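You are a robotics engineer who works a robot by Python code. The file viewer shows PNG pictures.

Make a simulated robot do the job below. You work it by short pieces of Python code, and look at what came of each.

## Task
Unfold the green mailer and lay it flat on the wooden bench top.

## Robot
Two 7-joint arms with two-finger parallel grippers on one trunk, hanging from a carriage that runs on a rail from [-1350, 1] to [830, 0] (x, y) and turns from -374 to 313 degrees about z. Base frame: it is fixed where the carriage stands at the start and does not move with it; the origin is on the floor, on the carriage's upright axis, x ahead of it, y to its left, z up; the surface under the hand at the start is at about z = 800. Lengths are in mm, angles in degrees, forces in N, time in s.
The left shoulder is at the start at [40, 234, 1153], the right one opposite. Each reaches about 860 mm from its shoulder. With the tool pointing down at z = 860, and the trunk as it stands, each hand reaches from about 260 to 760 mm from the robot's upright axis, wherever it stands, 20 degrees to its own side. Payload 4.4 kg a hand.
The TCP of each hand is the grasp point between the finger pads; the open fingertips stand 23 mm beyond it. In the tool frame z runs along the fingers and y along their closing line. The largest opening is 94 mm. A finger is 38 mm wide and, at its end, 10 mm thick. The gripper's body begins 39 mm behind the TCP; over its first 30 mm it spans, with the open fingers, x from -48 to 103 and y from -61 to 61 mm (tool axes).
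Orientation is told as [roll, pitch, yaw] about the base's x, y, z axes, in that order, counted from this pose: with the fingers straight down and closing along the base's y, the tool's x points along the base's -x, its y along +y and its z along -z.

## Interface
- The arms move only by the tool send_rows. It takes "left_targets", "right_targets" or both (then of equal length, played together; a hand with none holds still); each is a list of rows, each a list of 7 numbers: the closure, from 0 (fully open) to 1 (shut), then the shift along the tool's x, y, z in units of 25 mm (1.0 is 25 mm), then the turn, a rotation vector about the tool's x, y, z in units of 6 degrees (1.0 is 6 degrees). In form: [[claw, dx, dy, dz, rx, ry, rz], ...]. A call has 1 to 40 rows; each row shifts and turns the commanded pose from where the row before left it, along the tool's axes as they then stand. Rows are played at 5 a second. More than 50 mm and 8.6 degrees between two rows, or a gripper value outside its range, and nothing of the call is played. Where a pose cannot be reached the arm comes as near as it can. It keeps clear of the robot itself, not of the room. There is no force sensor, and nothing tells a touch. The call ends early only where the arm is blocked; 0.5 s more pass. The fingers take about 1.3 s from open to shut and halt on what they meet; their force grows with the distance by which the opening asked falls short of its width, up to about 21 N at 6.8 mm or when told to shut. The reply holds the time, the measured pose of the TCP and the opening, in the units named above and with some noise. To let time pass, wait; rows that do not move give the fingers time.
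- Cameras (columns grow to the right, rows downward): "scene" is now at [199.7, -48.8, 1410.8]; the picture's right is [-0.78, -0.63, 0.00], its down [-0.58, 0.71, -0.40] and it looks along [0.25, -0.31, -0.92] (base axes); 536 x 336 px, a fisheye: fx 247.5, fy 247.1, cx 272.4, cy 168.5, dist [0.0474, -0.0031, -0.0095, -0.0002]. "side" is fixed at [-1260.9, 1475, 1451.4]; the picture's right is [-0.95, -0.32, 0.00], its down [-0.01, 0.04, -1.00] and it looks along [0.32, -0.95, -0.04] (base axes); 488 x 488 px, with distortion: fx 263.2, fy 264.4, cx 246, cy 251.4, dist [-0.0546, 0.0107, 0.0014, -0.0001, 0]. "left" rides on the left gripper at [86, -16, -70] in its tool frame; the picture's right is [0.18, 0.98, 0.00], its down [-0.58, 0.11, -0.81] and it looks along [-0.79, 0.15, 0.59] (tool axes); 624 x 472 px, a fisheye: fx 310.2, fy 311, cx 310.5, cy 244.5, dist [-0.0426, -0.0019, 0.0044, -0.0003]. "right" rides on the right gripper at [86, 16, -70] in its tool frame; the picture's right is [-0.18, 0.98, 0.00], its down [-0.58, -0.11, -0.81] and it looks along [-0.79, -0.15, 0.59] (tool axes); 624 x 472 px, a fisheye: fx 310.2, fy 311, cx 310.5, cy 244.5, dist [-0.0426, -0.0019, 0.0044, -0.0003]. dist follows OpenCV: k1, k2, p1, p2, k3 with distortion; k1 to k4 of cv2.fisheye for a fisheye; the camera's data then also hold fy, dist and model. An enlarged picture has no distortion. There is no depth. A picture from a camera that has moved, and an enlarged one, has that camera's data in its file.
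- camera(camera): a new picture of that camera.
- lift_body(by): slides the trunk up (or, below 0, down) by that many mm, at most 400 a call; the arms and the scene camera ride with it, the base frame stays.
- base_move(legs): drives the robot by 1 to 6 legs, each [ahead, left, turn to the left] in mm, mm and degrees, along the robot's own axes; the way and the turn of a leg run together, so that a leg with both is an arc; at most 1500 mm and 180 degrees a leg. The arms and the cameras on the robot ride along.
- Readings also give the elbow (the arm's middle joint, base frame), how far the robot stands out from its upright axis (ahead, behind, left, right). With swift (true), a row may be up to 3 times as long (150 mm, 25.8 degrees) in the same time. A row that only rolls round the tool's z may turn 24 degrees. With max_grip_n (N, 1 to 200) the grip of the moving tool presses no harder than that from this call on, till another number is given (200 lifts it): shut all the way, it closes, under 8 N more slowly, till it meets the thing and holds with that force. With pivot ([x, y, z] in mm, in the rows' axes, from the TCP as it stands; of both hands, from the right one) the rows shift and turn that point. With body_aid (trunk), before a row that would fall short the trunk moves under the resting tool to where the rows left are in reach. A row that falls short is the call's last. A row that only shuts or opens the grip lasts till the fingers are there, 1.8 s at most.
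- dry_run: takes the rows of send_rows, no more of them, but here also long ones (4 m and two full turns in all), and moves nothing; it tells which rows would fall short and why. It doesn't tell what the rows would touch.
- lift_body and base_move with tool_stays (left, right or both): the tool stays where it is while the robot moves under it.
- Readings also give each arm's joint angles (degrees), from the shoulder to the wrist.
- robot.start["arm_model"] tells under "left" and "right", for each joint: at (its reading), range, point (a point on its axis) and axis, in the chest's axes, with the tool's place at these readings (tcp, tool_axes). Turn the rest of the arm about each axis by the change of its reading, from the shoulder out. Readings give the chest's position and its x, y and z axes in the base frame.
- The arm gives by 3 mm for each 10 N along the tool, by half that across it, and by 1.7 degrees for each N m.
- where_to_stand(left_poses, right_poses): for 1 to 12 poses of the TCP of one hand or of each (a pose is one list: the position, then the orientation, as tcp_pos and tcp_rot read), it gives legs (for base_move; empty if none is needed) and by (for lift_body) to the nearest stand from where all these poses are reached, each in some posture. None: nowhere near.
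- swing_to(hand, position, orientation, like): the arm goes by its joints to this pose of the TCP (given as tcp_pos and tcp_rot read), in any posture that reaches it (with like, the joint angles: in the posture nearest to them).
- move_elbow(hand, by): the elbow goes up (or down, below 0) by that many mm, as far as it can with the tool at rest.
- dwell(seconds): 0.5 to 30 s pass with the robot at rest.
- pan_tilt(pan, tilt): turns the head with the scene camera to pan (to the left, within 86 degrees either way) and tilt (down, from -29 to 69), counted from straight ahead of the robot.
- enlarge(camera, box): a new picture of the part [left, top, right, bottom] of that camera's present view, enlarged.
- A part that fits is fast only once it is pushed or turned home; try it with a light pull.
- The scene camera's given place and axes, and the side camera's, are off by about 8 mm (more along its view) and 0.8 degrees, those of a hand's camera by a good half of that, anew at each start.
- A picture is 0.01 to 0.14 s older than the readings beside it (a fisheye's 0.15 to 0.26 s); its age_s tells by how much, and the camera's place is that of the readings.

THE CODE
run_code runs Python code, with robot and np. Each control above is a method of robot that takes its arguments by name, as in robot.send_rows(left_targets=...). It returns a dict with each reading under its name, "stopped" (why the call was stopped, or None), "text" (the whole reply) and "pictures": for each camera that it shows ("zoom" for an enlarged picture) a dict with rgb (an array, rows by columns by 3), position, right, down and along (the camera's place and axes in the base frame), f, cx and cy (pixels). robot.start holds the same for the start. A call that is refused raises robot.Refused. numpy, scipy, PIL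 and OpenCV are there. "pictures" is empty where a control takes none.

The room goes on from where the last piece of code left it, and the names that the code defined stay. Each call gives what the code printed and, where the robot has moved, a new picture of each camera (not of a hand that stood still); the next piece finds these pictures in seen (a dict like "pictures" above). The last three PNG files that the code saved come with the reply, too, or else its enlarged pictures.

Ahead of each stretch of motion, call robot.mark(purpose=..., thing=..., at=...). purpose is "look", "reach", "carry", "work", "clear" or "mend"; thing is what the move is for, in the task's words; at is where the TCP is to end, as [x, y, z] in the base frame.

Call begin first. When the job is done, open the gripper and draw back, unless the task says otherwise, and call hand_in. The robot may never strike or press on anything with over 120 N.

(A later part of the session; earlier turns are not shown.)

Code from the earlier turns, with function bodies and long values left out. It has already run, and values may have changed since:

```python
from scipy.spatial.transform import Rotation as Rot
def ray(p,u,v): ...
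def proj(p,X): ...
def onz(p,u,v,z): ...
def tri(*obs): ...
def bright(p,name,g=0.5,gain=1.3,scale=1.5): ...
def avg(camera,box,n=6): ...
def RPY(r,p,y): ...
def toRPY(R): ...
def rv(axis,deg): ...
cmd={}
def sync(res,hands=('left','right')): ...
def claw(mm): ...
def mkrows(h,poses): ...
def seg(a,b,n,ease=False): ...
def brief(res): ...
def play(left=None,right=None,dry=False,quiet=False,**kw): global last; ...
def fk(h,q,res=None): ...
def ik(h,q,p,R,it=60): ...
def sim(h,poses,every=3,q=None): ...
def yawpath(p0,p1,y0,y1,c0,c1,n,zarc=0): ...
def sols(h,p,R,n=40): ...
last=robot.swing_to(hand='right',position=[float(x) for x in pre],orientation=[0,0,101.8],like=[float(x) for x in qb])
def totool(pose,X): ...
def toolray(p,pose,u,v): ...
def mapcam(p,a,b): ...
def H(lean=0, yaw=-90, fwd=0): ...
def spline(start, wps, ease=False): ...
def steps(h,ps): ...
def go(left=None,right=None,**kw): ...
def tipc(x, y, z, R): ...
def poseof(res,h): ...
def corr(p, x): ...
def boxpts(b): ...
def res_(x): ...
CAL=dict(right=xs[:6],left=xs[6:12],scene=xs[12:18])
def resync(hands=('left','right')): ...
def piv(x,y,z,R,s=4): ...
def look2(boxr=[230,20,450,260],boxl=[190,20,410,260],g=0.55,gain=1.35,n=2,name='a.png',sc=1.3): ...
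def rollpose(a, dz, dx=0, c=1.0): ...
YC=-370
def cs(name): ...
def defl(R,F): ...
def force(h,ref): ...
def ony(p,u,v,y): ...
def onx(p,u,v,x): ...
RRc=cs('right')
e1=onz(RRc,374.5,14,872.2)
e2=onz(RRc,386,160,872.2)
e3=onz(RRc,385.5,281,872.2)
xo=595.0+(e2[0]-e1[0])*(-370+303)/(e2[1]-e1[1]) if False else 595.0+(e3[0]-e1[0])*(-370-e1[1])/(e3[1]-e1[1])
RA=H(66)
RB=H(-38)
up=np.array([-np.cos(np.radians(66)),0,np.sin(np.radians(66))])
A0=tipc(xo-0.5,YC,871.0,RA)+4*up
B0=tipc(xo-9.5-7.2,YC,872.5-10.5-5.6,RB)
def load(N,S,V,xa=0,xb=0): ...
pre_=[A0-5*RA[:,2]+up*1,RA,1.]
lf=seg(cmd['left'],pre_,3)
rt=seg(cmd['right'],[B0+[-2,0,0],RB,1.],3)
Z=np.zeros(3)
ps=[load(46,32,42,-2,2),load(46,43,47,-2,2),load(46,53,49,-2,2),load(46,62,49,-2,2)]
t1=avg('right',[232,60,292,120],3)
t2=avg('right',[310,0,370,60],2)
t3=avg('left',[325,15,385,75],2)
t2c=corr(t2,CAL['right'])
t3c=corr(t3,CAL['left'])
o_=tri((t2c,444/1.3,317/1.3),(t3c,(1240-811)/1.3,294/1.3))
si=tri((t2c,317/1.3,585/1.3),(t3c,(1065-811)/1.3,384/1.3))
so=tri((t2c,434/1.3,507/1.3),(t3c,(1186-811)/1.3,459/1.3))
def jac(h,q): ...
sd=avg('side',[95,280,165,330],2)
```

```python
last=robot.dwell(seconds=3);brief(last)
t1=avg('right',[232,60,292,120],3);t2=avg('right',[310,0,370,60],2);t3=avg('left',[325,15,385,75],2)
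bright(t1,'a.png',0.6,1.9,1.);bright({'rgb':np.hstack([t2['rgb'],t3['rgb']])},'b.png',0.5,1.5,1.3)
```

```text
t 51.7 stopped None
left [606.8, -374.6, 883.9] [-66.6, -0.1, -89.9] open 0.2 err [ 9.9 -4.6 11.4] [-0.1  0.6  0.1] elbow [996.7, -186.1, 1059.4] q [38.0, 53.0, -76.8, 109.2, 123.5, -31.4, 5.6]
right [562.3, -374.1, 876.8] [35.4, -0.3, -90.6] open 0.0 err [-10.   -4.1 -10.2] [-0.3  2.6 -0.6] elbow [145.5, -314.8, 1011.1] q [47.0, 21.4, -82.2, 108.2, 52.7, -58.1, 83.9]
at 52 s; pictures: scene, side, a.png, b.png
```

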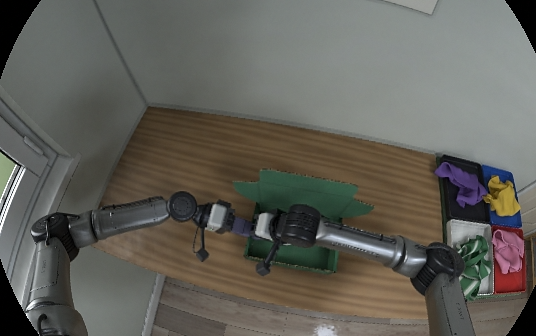

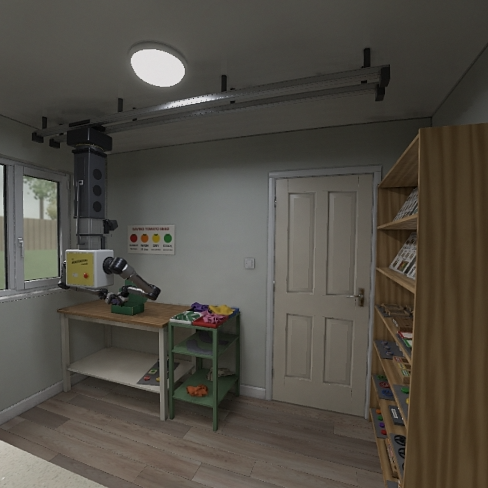

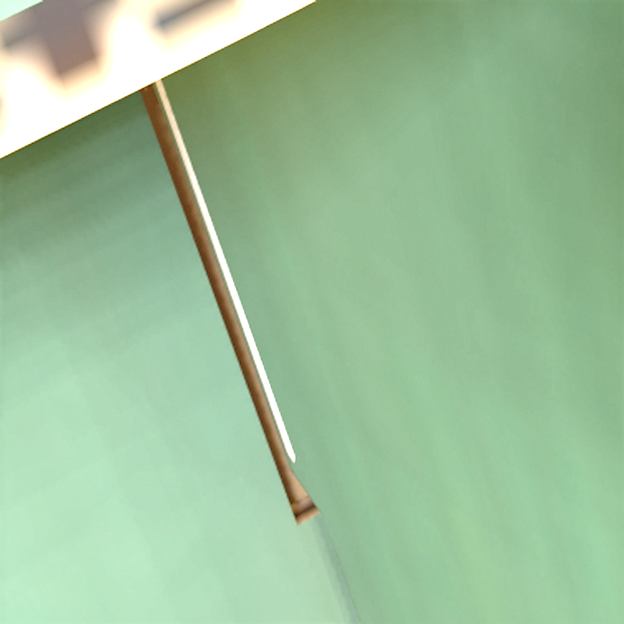

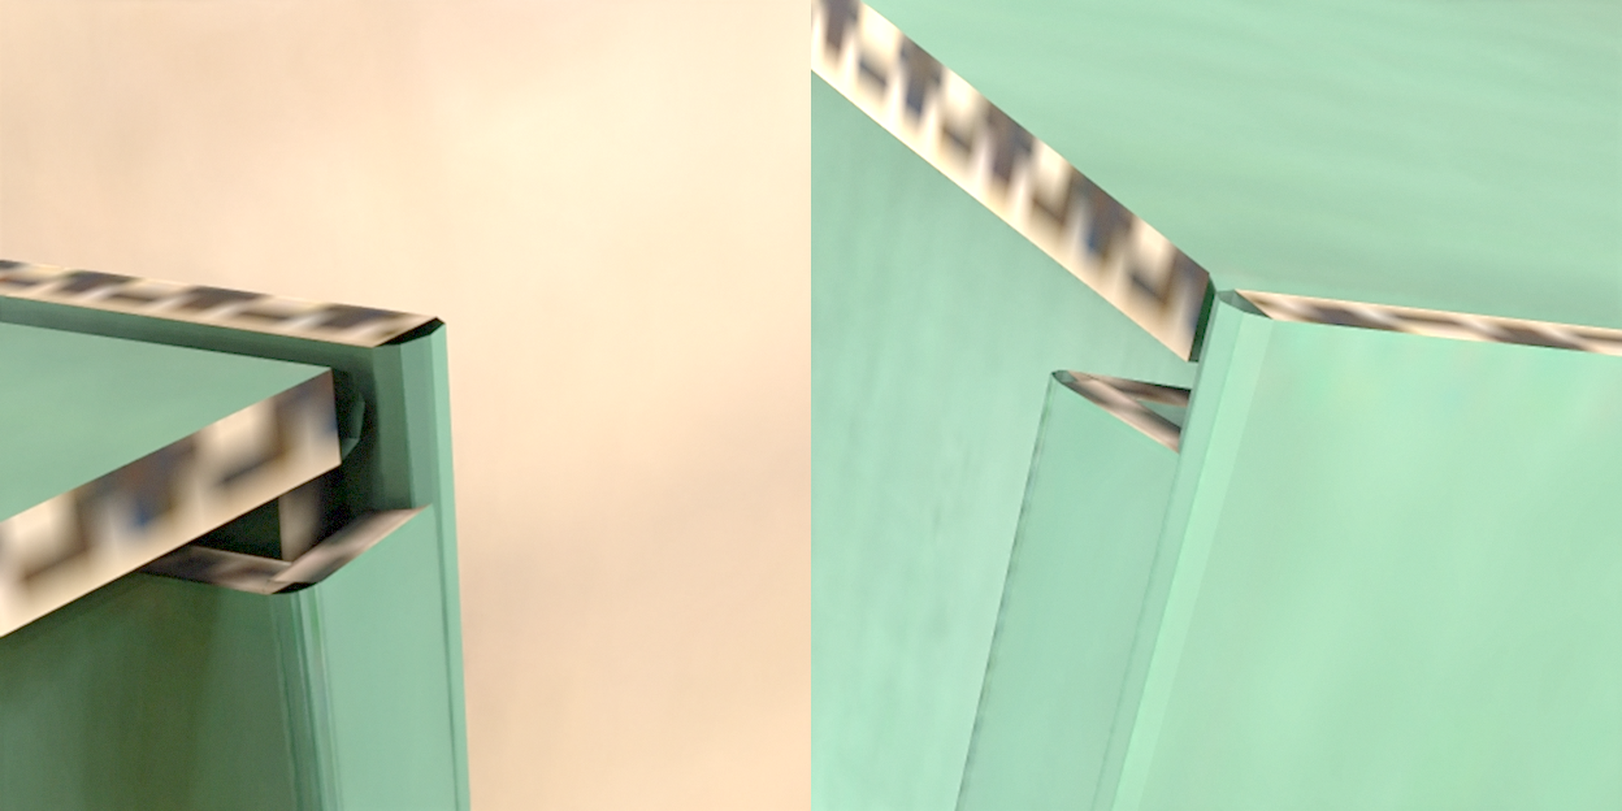

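```python
last=robot.dwell(seconds=10);brief(last)
t1=avg('right',[232,60,292,120],3);t2=avg('right',[310,0,370,60],2);t3=avg('left',[325,15,385,75],2)
bright(t1,'a.png',0.6,1.9,1.);bright({'rgb':np.hstack([t2['rgb'],t3['rgb']])},'b.png',0.5,1.5,1.3)
```

```text
t 61.7 stopped None
left [607.0, -374.6, 883.9] [-66.6, -0.1, -89.9] open 0.2 err [10.1 -4.6 11.4] [-0.1  0.6  0.1] elbow [996.7, -186.1, 1059.4] q [38.0, 53.0, -76.9, 109.2, 123.5, -31.4, 5.7]
right [561.3, -373.2, 879.7] [35.6, -0.3, -90.5] open 0.0 err [-11.   -3.2  -7.3] [-0.3  2.4 -0.5] elbow [146.7, -313.1, 1010.6] q [47.0, 21.5, -82.1, 108.4, 52.9, -58.0, 83.8]
at 62 s; pictures: scene, side, a.png, b.png
```

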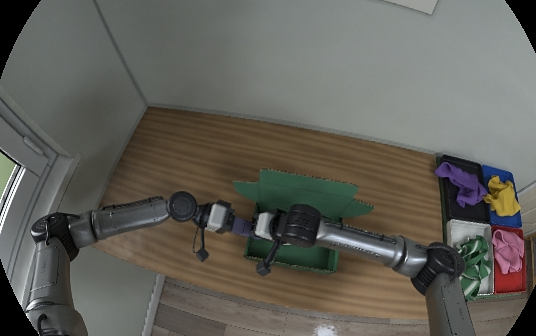

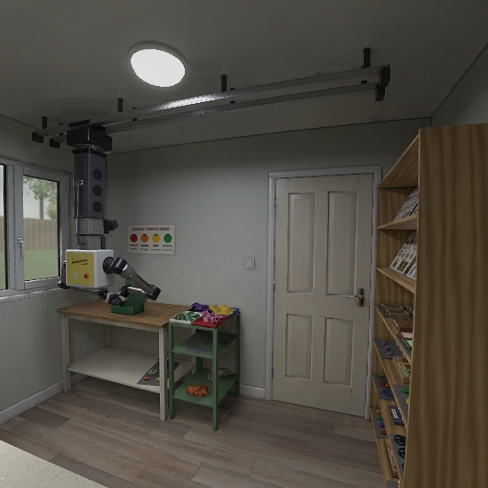

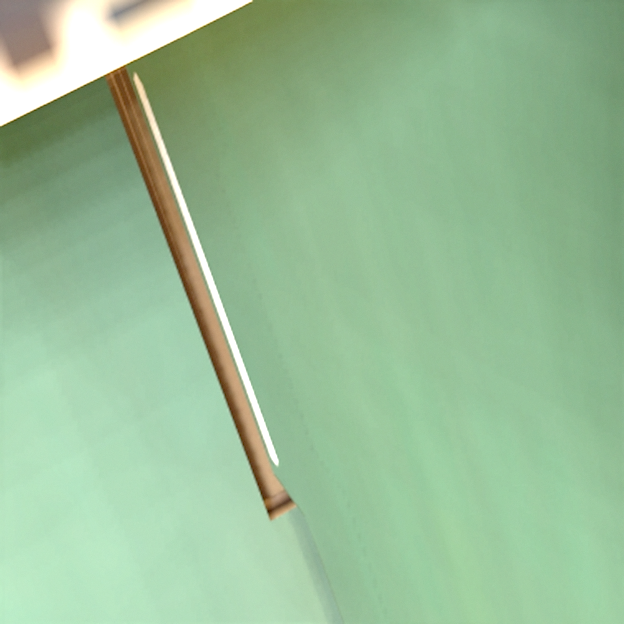

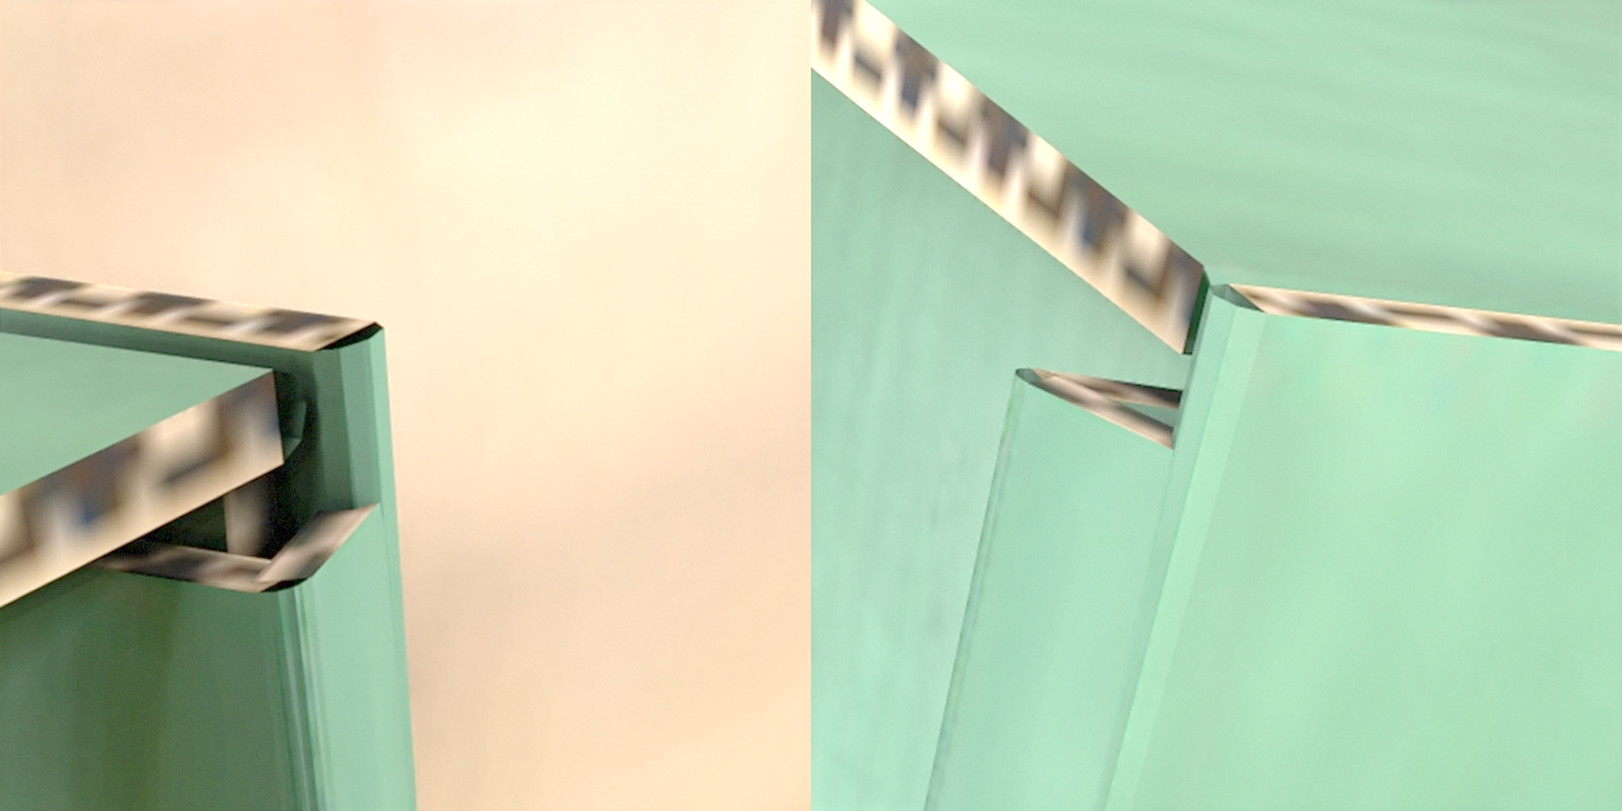

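```python
t2c=corr(t2,CAL['right']);t3c=corr(t3,CAL['left'])
np.set_printoptions(precision=2)
si=tri((t2c,308/1.3,579/1.3),(t3c,(1023-811)/1.3,380/1.3));so=tri((t2c,378/1.3,503/1.3),(t3c,(1172-811)/1.3,449/1.3))
print(si,so,np.degrees(np.arctan2(si[0][2]-so[0][2],so[0][0]-si[0][0])))
np.set_printoptions(precision=1)
t4=avg('right',[244,88,268,114],5);bright(t4,'a.png',0.7,1.9,1.)
vl,vr=look2([200,10,460,270],[170,10,430,270],name='b.png')
```

```text
(array([ 581.62, -311.45,  873.5 ]), array([0.22, 0.22])) (array([ 587.26, -311.43,  870.41]), array([0.18, 0.18])) 28.676338304807448
at 62 s; pictures: a.png, b.png
```

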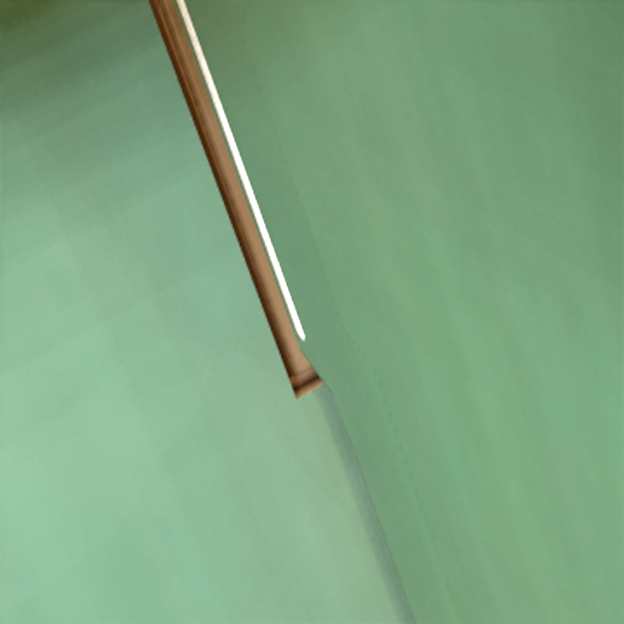

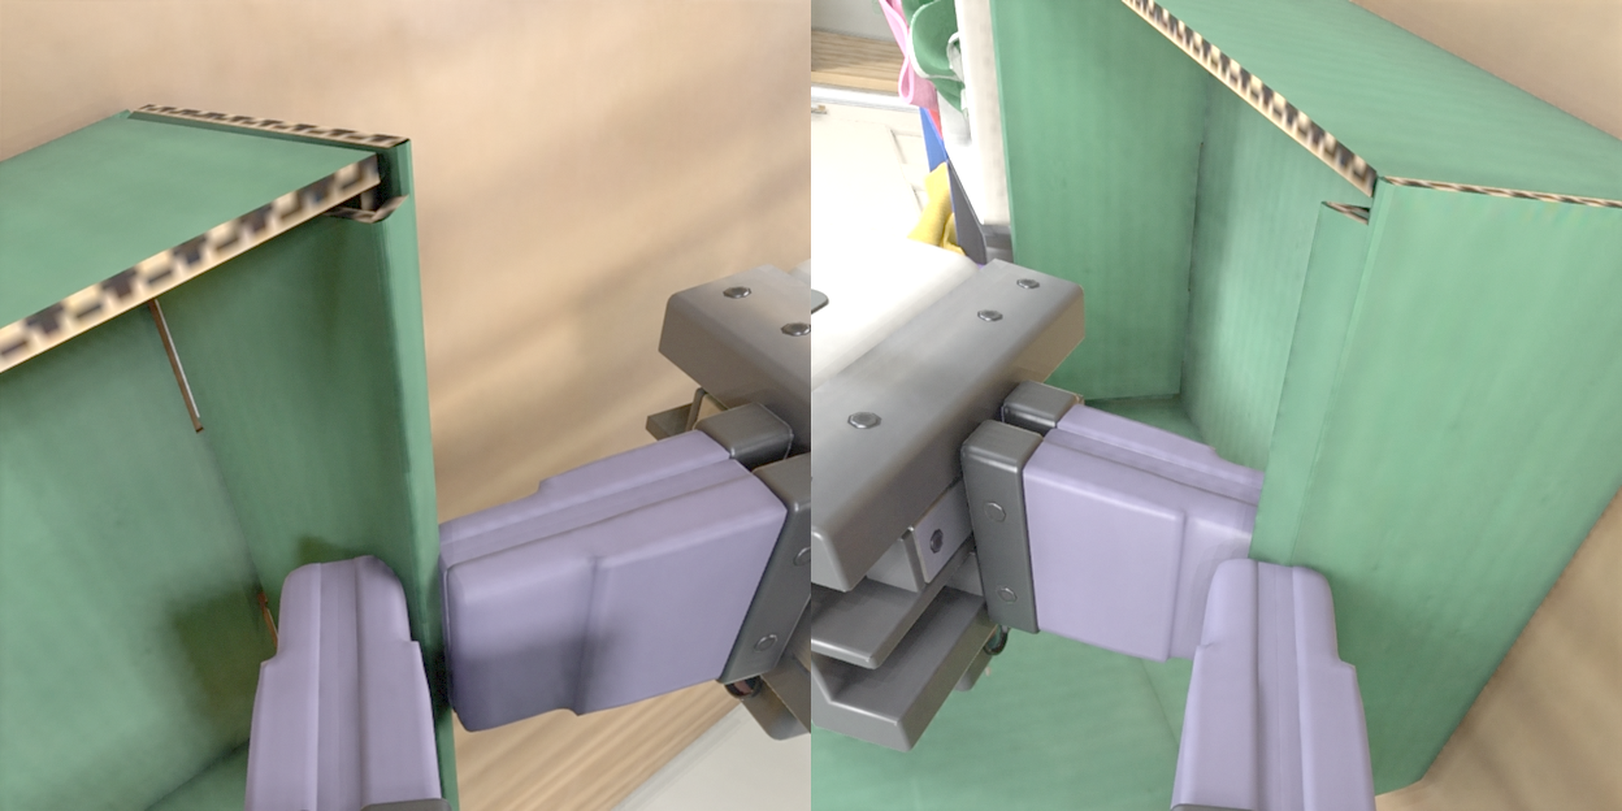

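```python
last=robot.dwell(seconds=4)
pL,_=poseof(last,'left');pR,_=poseof(last,'right')
cL,cR=cmd['left'][0].copy(),cmd['right'][0].copy()
eL=pL+np.array([4,4,1.]);eR=pR+np.array([-4,3,4.])
lf=[[cL+(eL-cL)*s,RA,1.] for s in (0.3,0.6,0.85,1.0)]+[[eL+[3,0,1],RA,1.]]
rt=[[cR+(eR-cR)*s,RB,1.] for s in (0.3,0.6,0.85,1.0)]+[[eR+[-12,0,6],RB,1.],[eR+[-30,0,16],RB,1.]]
robot.mark(purpose="clear",thing="mailer's left inner wall",at=[float(x) for x in rt[-1][0]])
play(left=lf,right=rt)
vl,vr=look2([200,0,480,280],[170,10,430,270])
```

```text
t 67.3 stopped None
left [615.7, -371.3, 886.7] [-66.1, 0.0, -89.7] open 0.2 err [ 1.7 -0.6  0.8] [-0.   0.1  0.3] elbow [1005.5, -186.1, 1068.1] q [39.3, 54.3, -78.3, 110.1, 124.2, -31.0, 5.7]
right [527.1, -370.3, 899.7] [38.0, -0.4, -90.2] open 0.0 err [-0.2 -0.2 -0.2] [-0.4  0.  -0.2] elbow [107.4, -309.3, 1024.5] q [47.7, 27.9, -81.0, 114.4, 55.7, -56.2, 82.4]
at 67 s; pictures: scene, right, left, side, a.png
```

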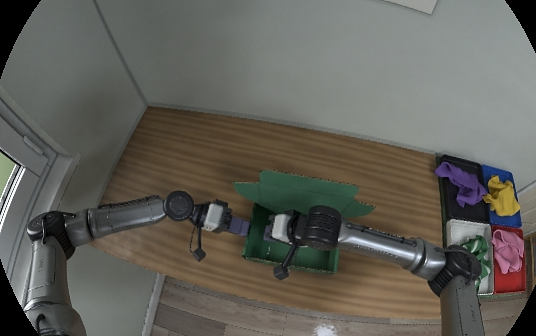

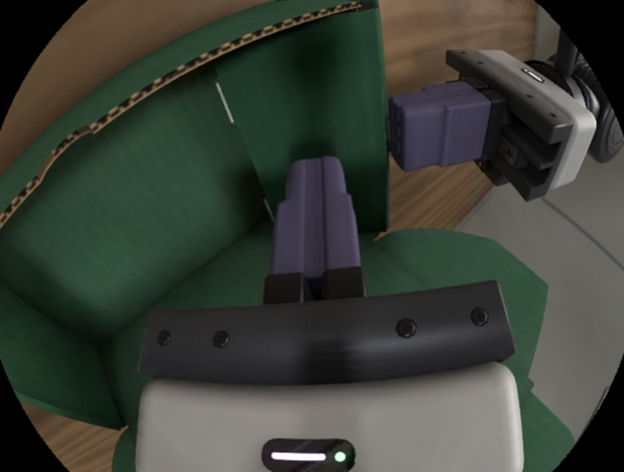

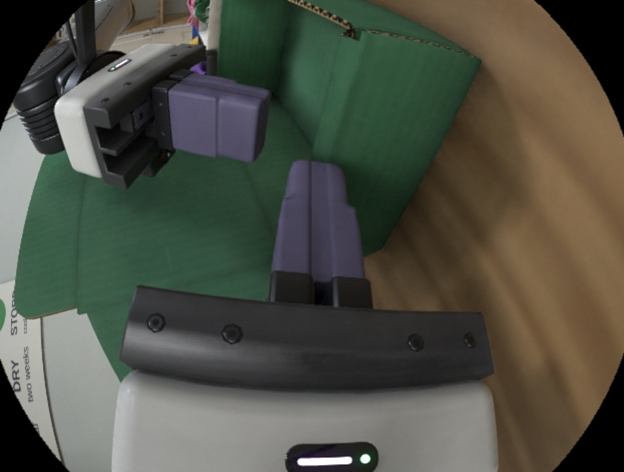

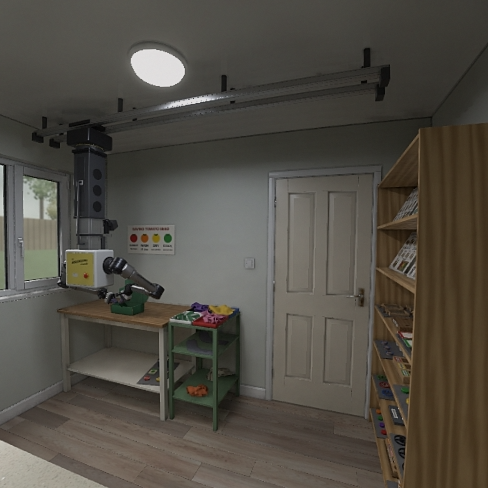

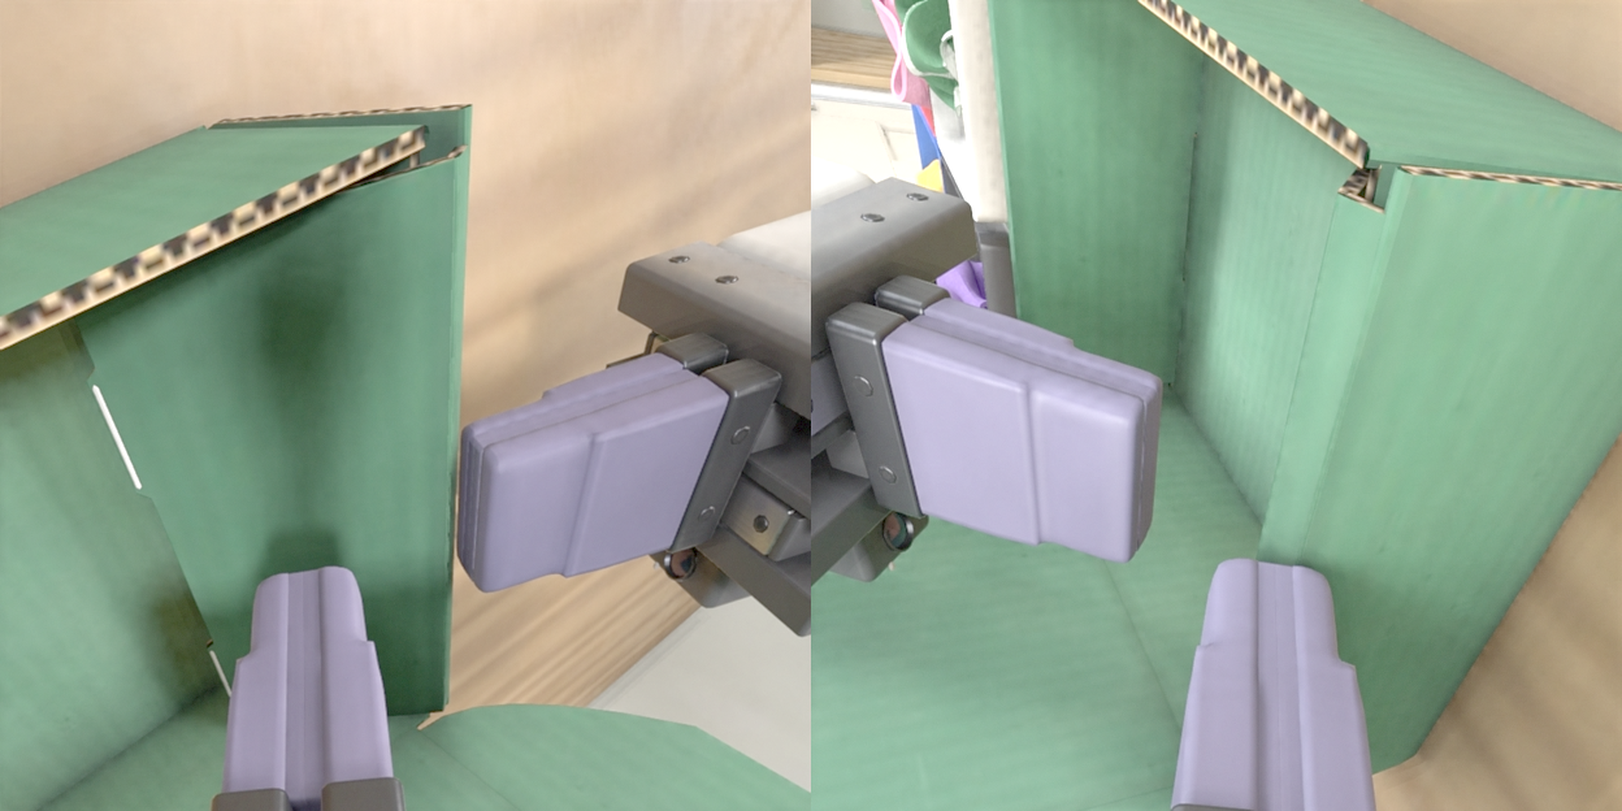

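```python
sc=avg('scene',[230,190,350,285],3);bright(sc,'a.png',0.55,1.4,1.8);scc=corr(sc,CAL['scene'])
np.set_printoptions(precision=2)
print('outer',tri((vr,468/1.3,104/1.3),(vl,(1402-811)/1.3,167/1.3)))
si=tri((vr,452/1.3,155/1.3),(vl,(1340-811)/1.3,193/1.3));so=tri((vr,465/1.3,146/1.3),(vl,(1383-811)/1.3,212/1.3));print(si,so)
np.set_printoptions(precision=1)
for z in (808,812,816,820,825): print(z,onz(vr,95/1.3,387/1.3,z),onz(vr,140/1.3,488/1.3,z),onz(vr,212/1.3,651/1.3,z))
```

```text
outer (array([ 594.11, -304.09,  870.93]), array([0.34, 0.34]))
(array([ 587.59, -308.51,  873.9 ]), array([0.55, 0.55])) (array([ 593.37, -308.6 ,  871.27]), array([0.23, 0.23]))
808 [ 538.  -337.3  808. ] [ 538.3 -363.9  808. ] [ 538.7 -429.6  808. ]
812 [ 536.8 -335.9  812. ] [ 537.  -361.8  812. ] [ 537.5 -425.7  812. ]
816 [ 535.6 -334.4  816. ] [ 535.8 -359.7  816. ] [ 536.2 -421.9  816. ]
820 [ 534.3 -333.   820. ] [ 534.6 -357.6  820. ] [ 535.  -418.1  820. ]
825 [ 532.8 -331.3  825. ] [ 533.1 -354.9  825. ] [ 533.5 -413.3  825. ]
at 67 s; pictures: a.png
```

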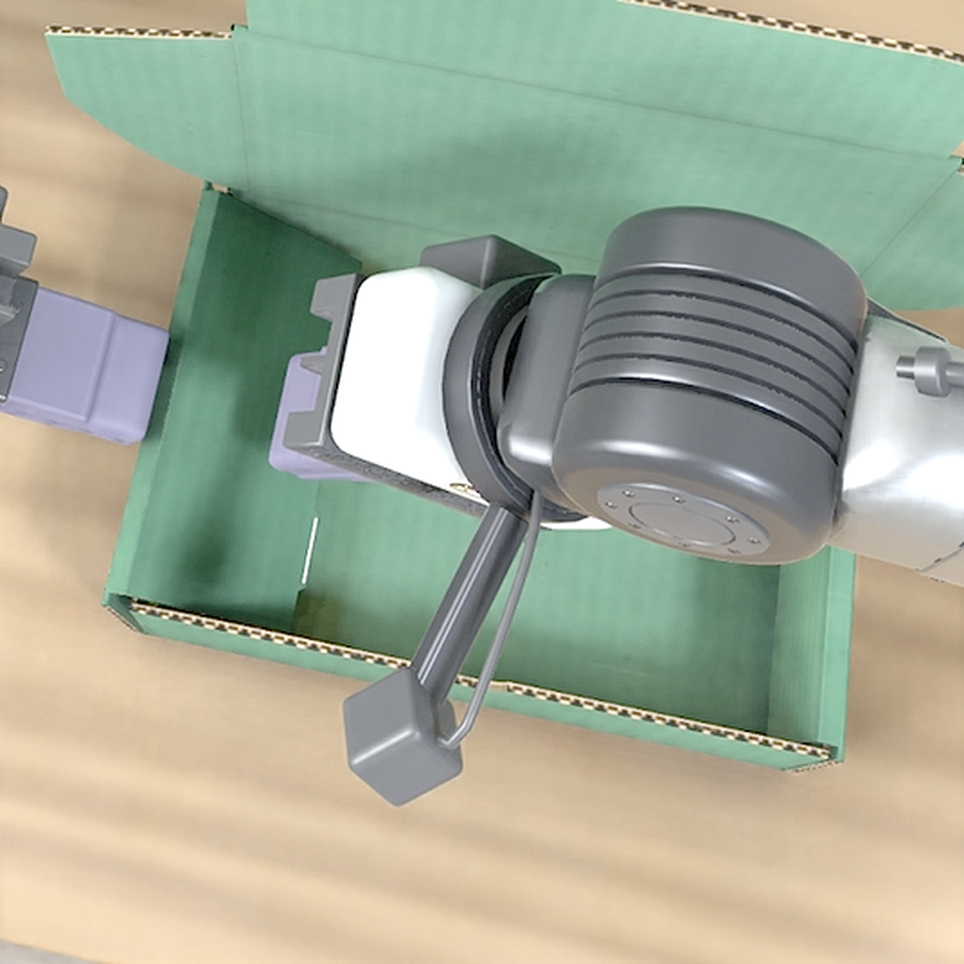

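```python
print('tab',tri((vr,95/1.3,387/1.3),(scc,304/1.8,582/1.8)),tri((vr,140/1.3,488/1.3),(scc,316/1.8,518/1.8)))
eLc=onz(scc,104/1.8,596/1.8,872);eRc=onz(scc,843/1.8,762/1.8,872);eRb=onz(scc,855/1.8,560/1.8,872);print(eLc,eRc,eRb)
xo=eRc[0]+(594.8-eLc[0]);YC=-374;print('right outer face',xo)
resync()
RA=H(-66);RB=H(38)
up=np.array([np.cos(np.radians(66)),0,np.sin(np.radians(66))])
A0=tipc(xo+0.5,YC,871.0,RA)+4*up
B0=tipc(xo+9.3+7.2,YC,872.5-12-5.6,RB)
rt=spline(cmd['right'],[(3,tipc(455,-372,900,H(-42)),H(-42),1.),(4,tipc(355,YC,897,H(-55)),H(-55),1.),(3,tipc(335,YC,882,H(-65)),H(-65),1.),(3,A0-6*RA[:,2],RA,1.)])
lf=spline(cmd['left'],[(3,tipc(580,-372,905,H(58)),H(58),1.),(4,tipc(480,YC,903,H(46)),H(46),1.),(3,tipc(400,YC,872,H(39)),H(39),1.),(3,B0+[5,0,0],RB,1.)])
robot.mark(purpose="reach",thing="mailer's right inner wall",at=[float(x) for x in B0])
go(left=lf,right=rt)
vl,vr=look2([190,10,450,270],[160,10,420,270])
```

```text
tab (array([ 529.6, -328.5,  834.3]), array([0.6, 0.6])) (array([ 530.2, -351.3,  832.7]), array([0.6, 0.6]))
[ 592.  -305.4  872. ] [ 346.1 -305.   872. ] [ 346.7 -368.3  872. ]
right outer face 348.87297913781254
left steps (np.float64(32.8), np.float64(3.0), 13)
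right steps (np.float64(31.3), np.float64(3.3), 13)
every row is in reach
t 70.3 stopped None
left [382.4, -371.9, 873.8] [-38.1, 0.1, -90.5] open 0.2 err [-2.1  2.1  0.8] [ 0.1  0.1 -0.5] elbow [803.5, -342.7, 1057.4] q [58.4, 17.0, -96.5, 103.8, 57.9, -44.9, 88.1]
right [324.8, -375.0, 886.1] [65.9, 0.4, -89.8] open 0.0 err [ 0.3 -1.  -0.3] [0.4 0.1 0.2] elbow [-51.8, -172.7, 1063.6] q [28.3, 58.0, -65.2, 110.7, 122.2, -35.9, 5.7]
at 70 s; pictures: scene, right, left, side, a.png
```

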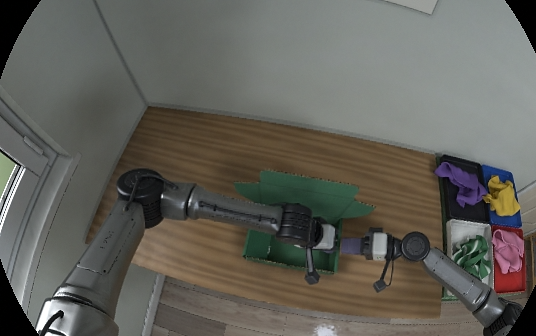

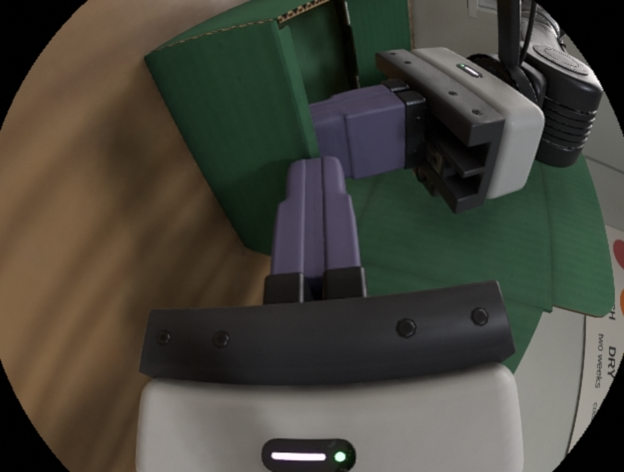

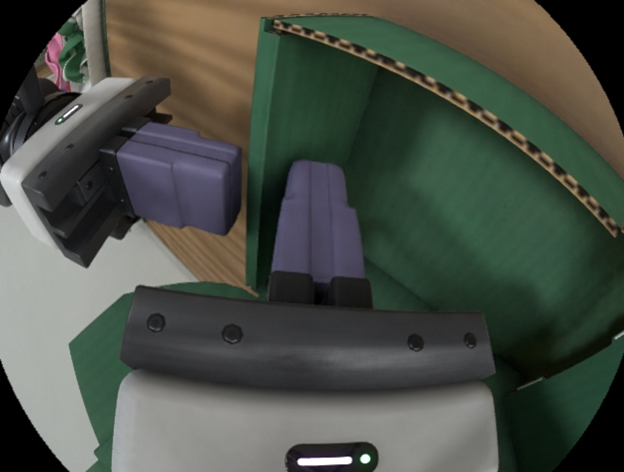

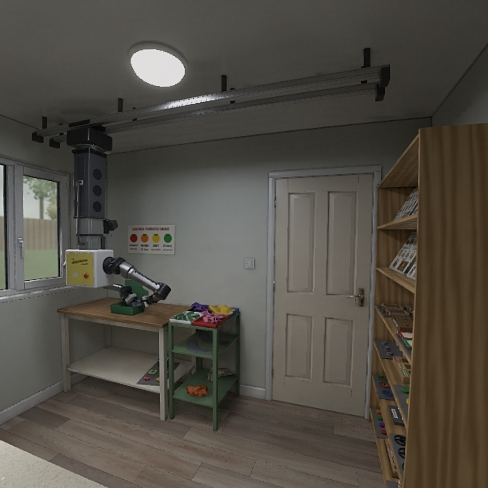

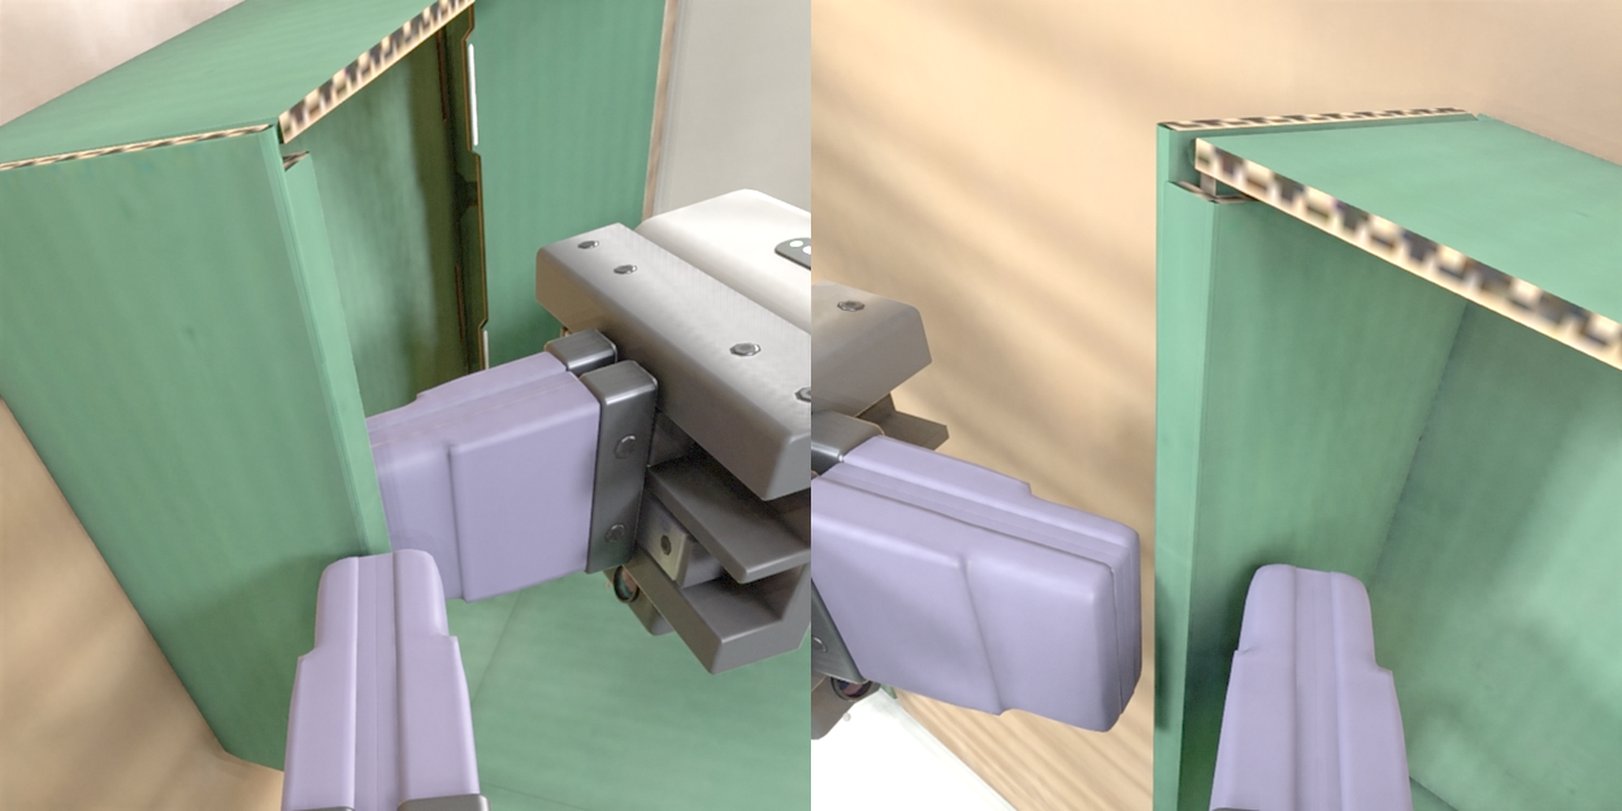

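```python
t2=avg('left',[245,0,305,60],2);t3=avg('right',[255,0,315,60],2)
bright({'rgb':np.hstack([t2['rgb'],t3['rgb']])},'b.png',0.5,1.5,1.3)
np.set_printoptions(precision=2)
print(tri((vl,(1162-811)/1.3,122/1.3),(vr,268/1.3,125/1.3)))
print([onz(vl,(u-811)/1.3,v/1.3,871.8) for u,v in [(1157,126),(1155,400),(1154,808)]])
np.set_printoptions(precision=1)
```

```text
(array([ 349.65, -306.49,  873.02]), array([0.15, 0.15]))
[array([ 347.76, -307.17,  871.8 ]), array([ 348.04, -336.28,  871.8 ]), array([ 349.83, -444.76,  871.8 ])]
at 70 s; pictures: b.png
```

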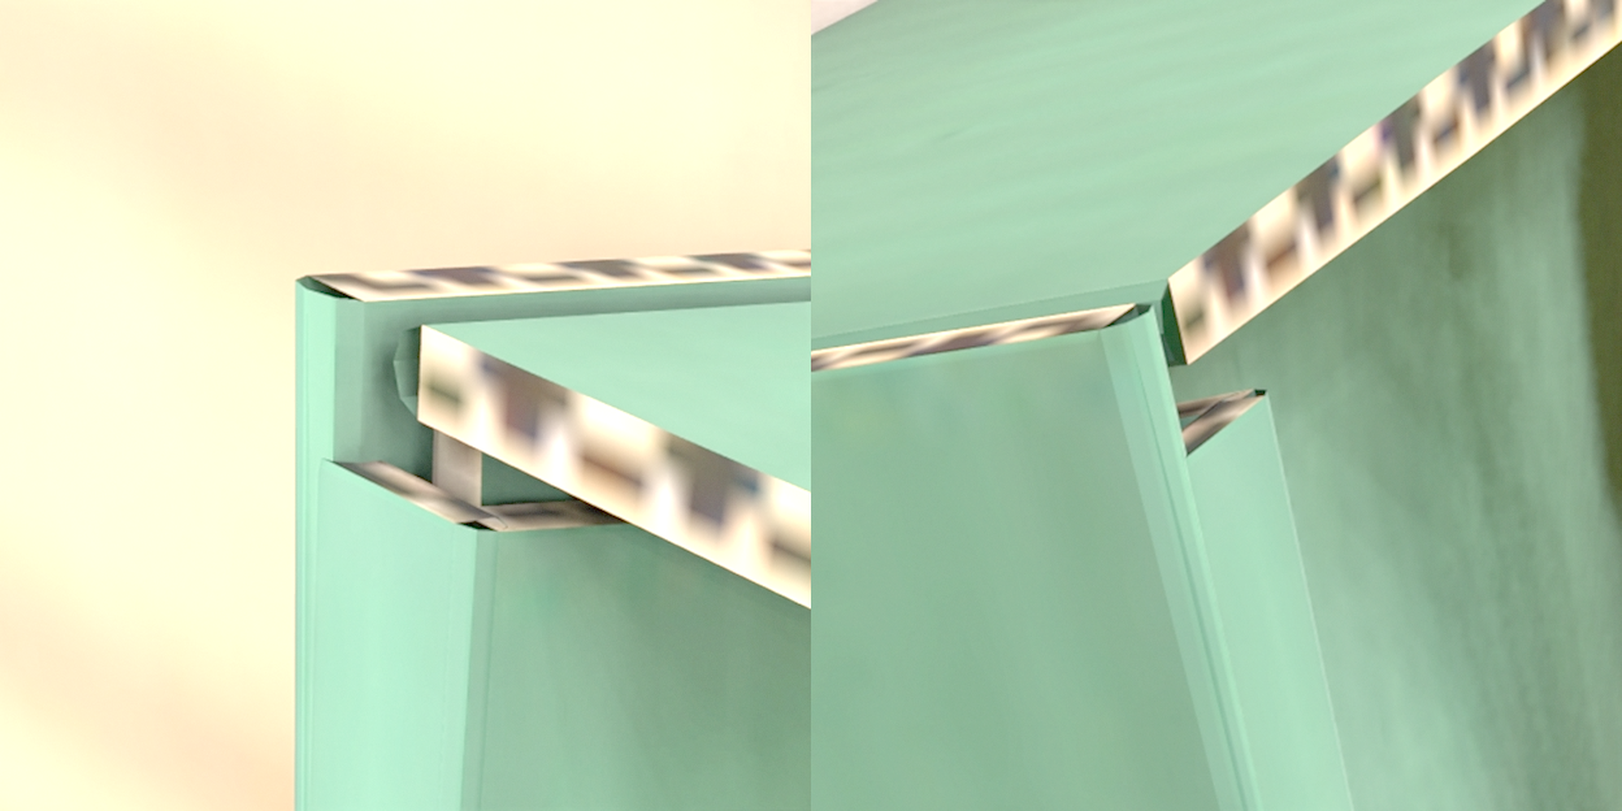

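```python
xo=350.0
A0=tipc(xo+0.5,YC,871.4,RA)+4*up
B0=tipc(xo+9.3+7.2,YC,873-12-5.6,RB)
def load2(N,S,V,xa=0,xb=0): return [B0+defl(RB,[-N,0,S])+[-xb,0,0],RB,1.],[A0+defl(RA,[N,0,-V])+[xa,0,0],RA,1.]
ps=[load2(0,0,0,-1,-1),load2(14,0,8,1,1),load2(28,4,18,2,2),load2(40,10,28,2,2),load2(46,20,36,2,2),load2(46,32,42,2,2),load2(46,43,47,2,2),load2(46,53,50,2,2),load2(46,62,51,2,2)]
robot.mark(purpose="work",thing="mailer's right inner wall",at=[float(x) for x in ps[-1][0][0]])
play(left=[p[0] for p in ps],right=[p[1] for p in ps])
last=robot.dwell(seconds=8);brief(last)
t2=avg('left',[255,0,315,60],2);t3=avg('right',[245,5,305,65],2);t1=avg('left',[340,55,400,115],3)
bright({'rgb':np.hstack([t2['rgb'],t3['rgb']])},'b.png',0.5,1.5,1.3);bright(t1,'a.png',0.6,1.9,1.)
```

```text
t 72.4 stopped None
left [379.2, -375.6, 874.6] [-35.7, 0.2, -89.8] open 0.2 err [  6.5  -1.6 -11.4] [ 0.2 -2.3  0.2] elbow [796.9, -344.8, 1060.0] q [59.0, 16.2, -96.3, 103.5, 57.9, -47.8, 89.5]
right [336.1, -378.6, 883.4] [66.5, 0.0, -89.9] open 0.0 err [-12.3  -4.6  10.9] [ 0.  -0.5  0.1] elbow [-48.8, -179.6, 1061.4] q [29.5, 56.3, -66.7, 109.9, 122.1, -34.8, 5.7]
t 80.4 stopped None
left [382.2, -376.7, 875.6] [-35.7, 0.3, -89.9] open 0.2 err [  9.5  -2.7 -10.4] [ 0.3 -2.3  0.1] elbow [796.9, -344.8, 1060.0] q [59.1, 16.2, -96.3, 103.6, 58.0, -47.9, 89.5]
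right [336.3, -378.6, 883.1] [66.5, 0.0, -89.8] open 0.0 err [-12.1  -4.6  10.6] [ 0.  -0.5  0.2] elbow [-48.8, -179.6, 1061.4] q [29.5, 56.3, -66.7, 109.9, 122.0, -34.8, 5.7]
at 80 s; pictures: scene, right, left, side, b.png, a.png
```

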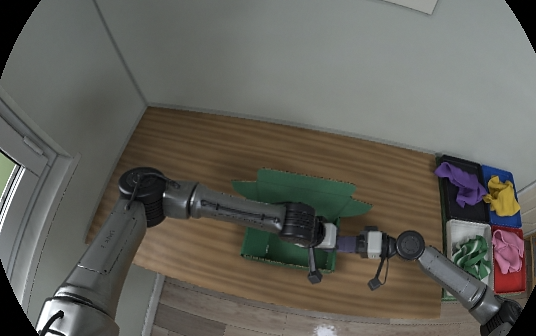

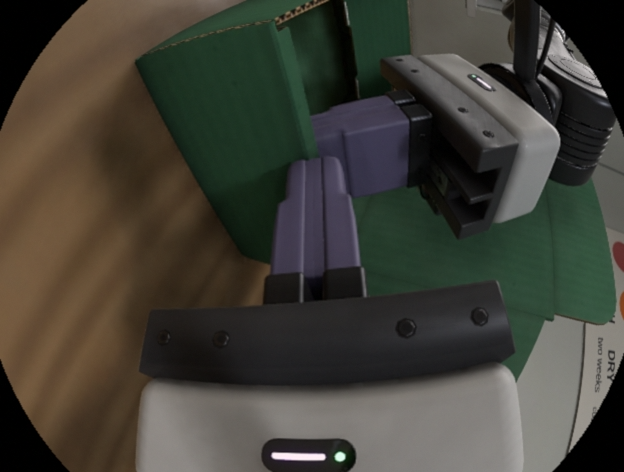

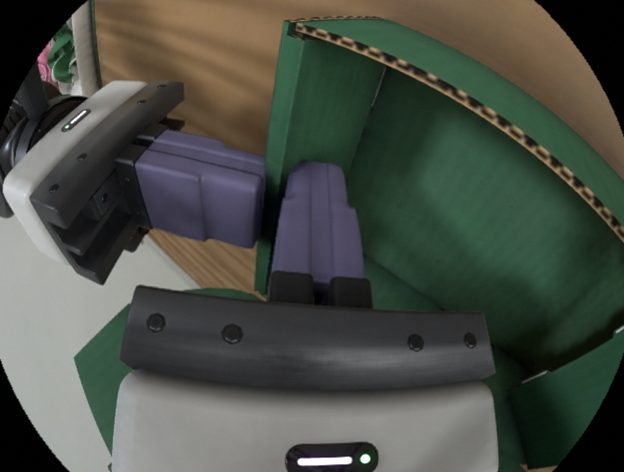

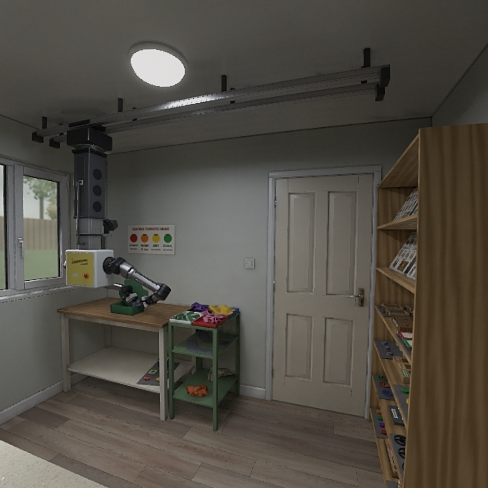

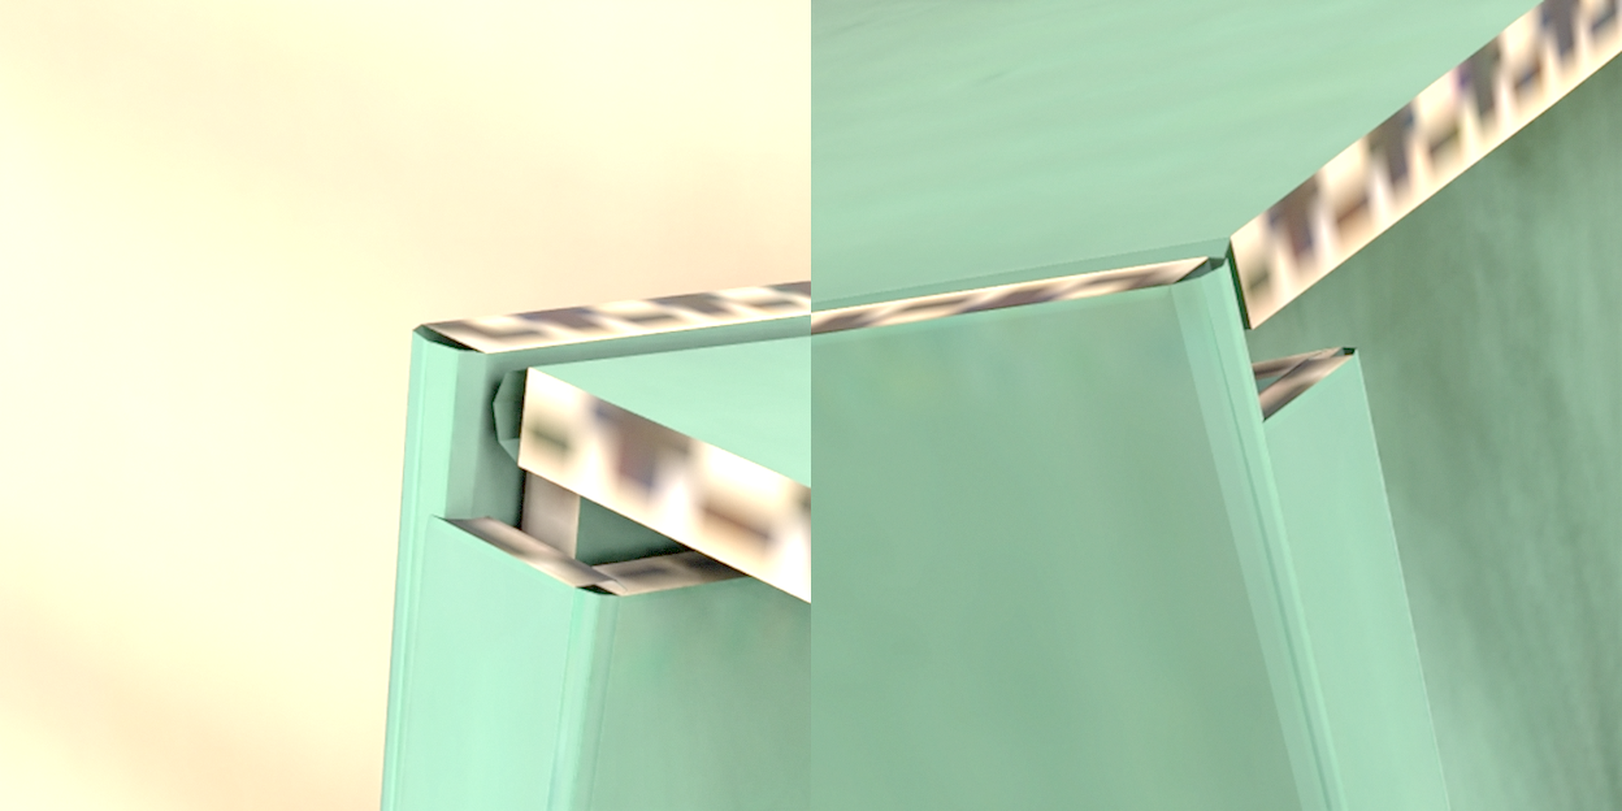

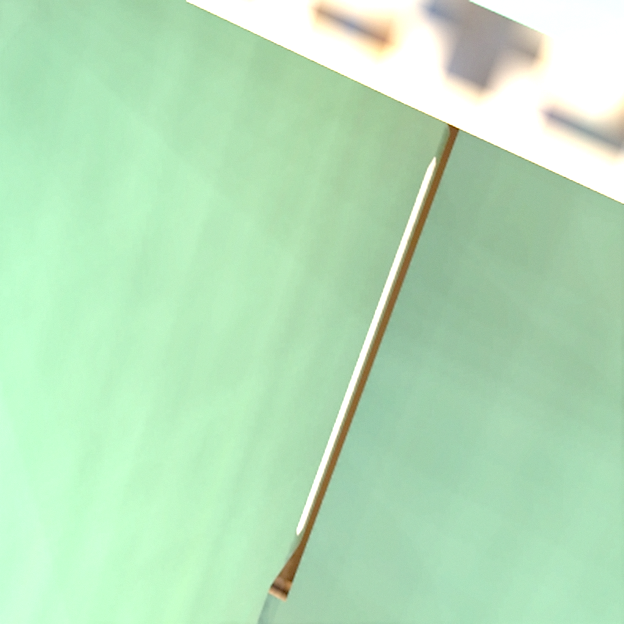

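```python
t2c=corr(t2,CAL['left']);t3c=corr(t3,CAL['right'])
np.set_printoptions(precision=2)
si=tri((t2c,577/1.3,587/1.3),(t3c,(1350-811)/1.3,357/1.3));so=tri((t2c,436/1.3,516/1.3),(t3c,(1262-811)/1.3,423/1.3))
print(si,so,np.degrees(np.arctan2(si[0][2]-so[0][2],si[0][0]-so[0][0])))
print('outer',tri((t2c,422/1.3,324/1.3),(t3c,(1212-811)/1.3,257/1.3)))
np.set_printoptions(precision=1)
for i in range(3):
    x=robot.camera(camera='left');print(x['text'][:200],x['pictures']['left']['position'])
vl,vr=look2([190,10,450,270],[160,10,420,270])
sd=avg('side',[95,280,165,330],2);bright(sd,'c.png',0.7,1.2,1.6)
```

```text
(array([ 362.95, -314.26,  873.44]), array([0.16, 0.16])) (array([ 356.76, -314.31,  872.99]), array([0.19, 0.19])) 4.105696408269458
outer (array([ 355.68, -309.71,  873.2 ]), array([0.24, 0.24]))
taken [ 409.2 -291.   942. ]
taken [ 409.2 -291.   942. ]
taken [ 409.2 -291.   942. ]
at 80 s; pictures: a.png, c.png
```

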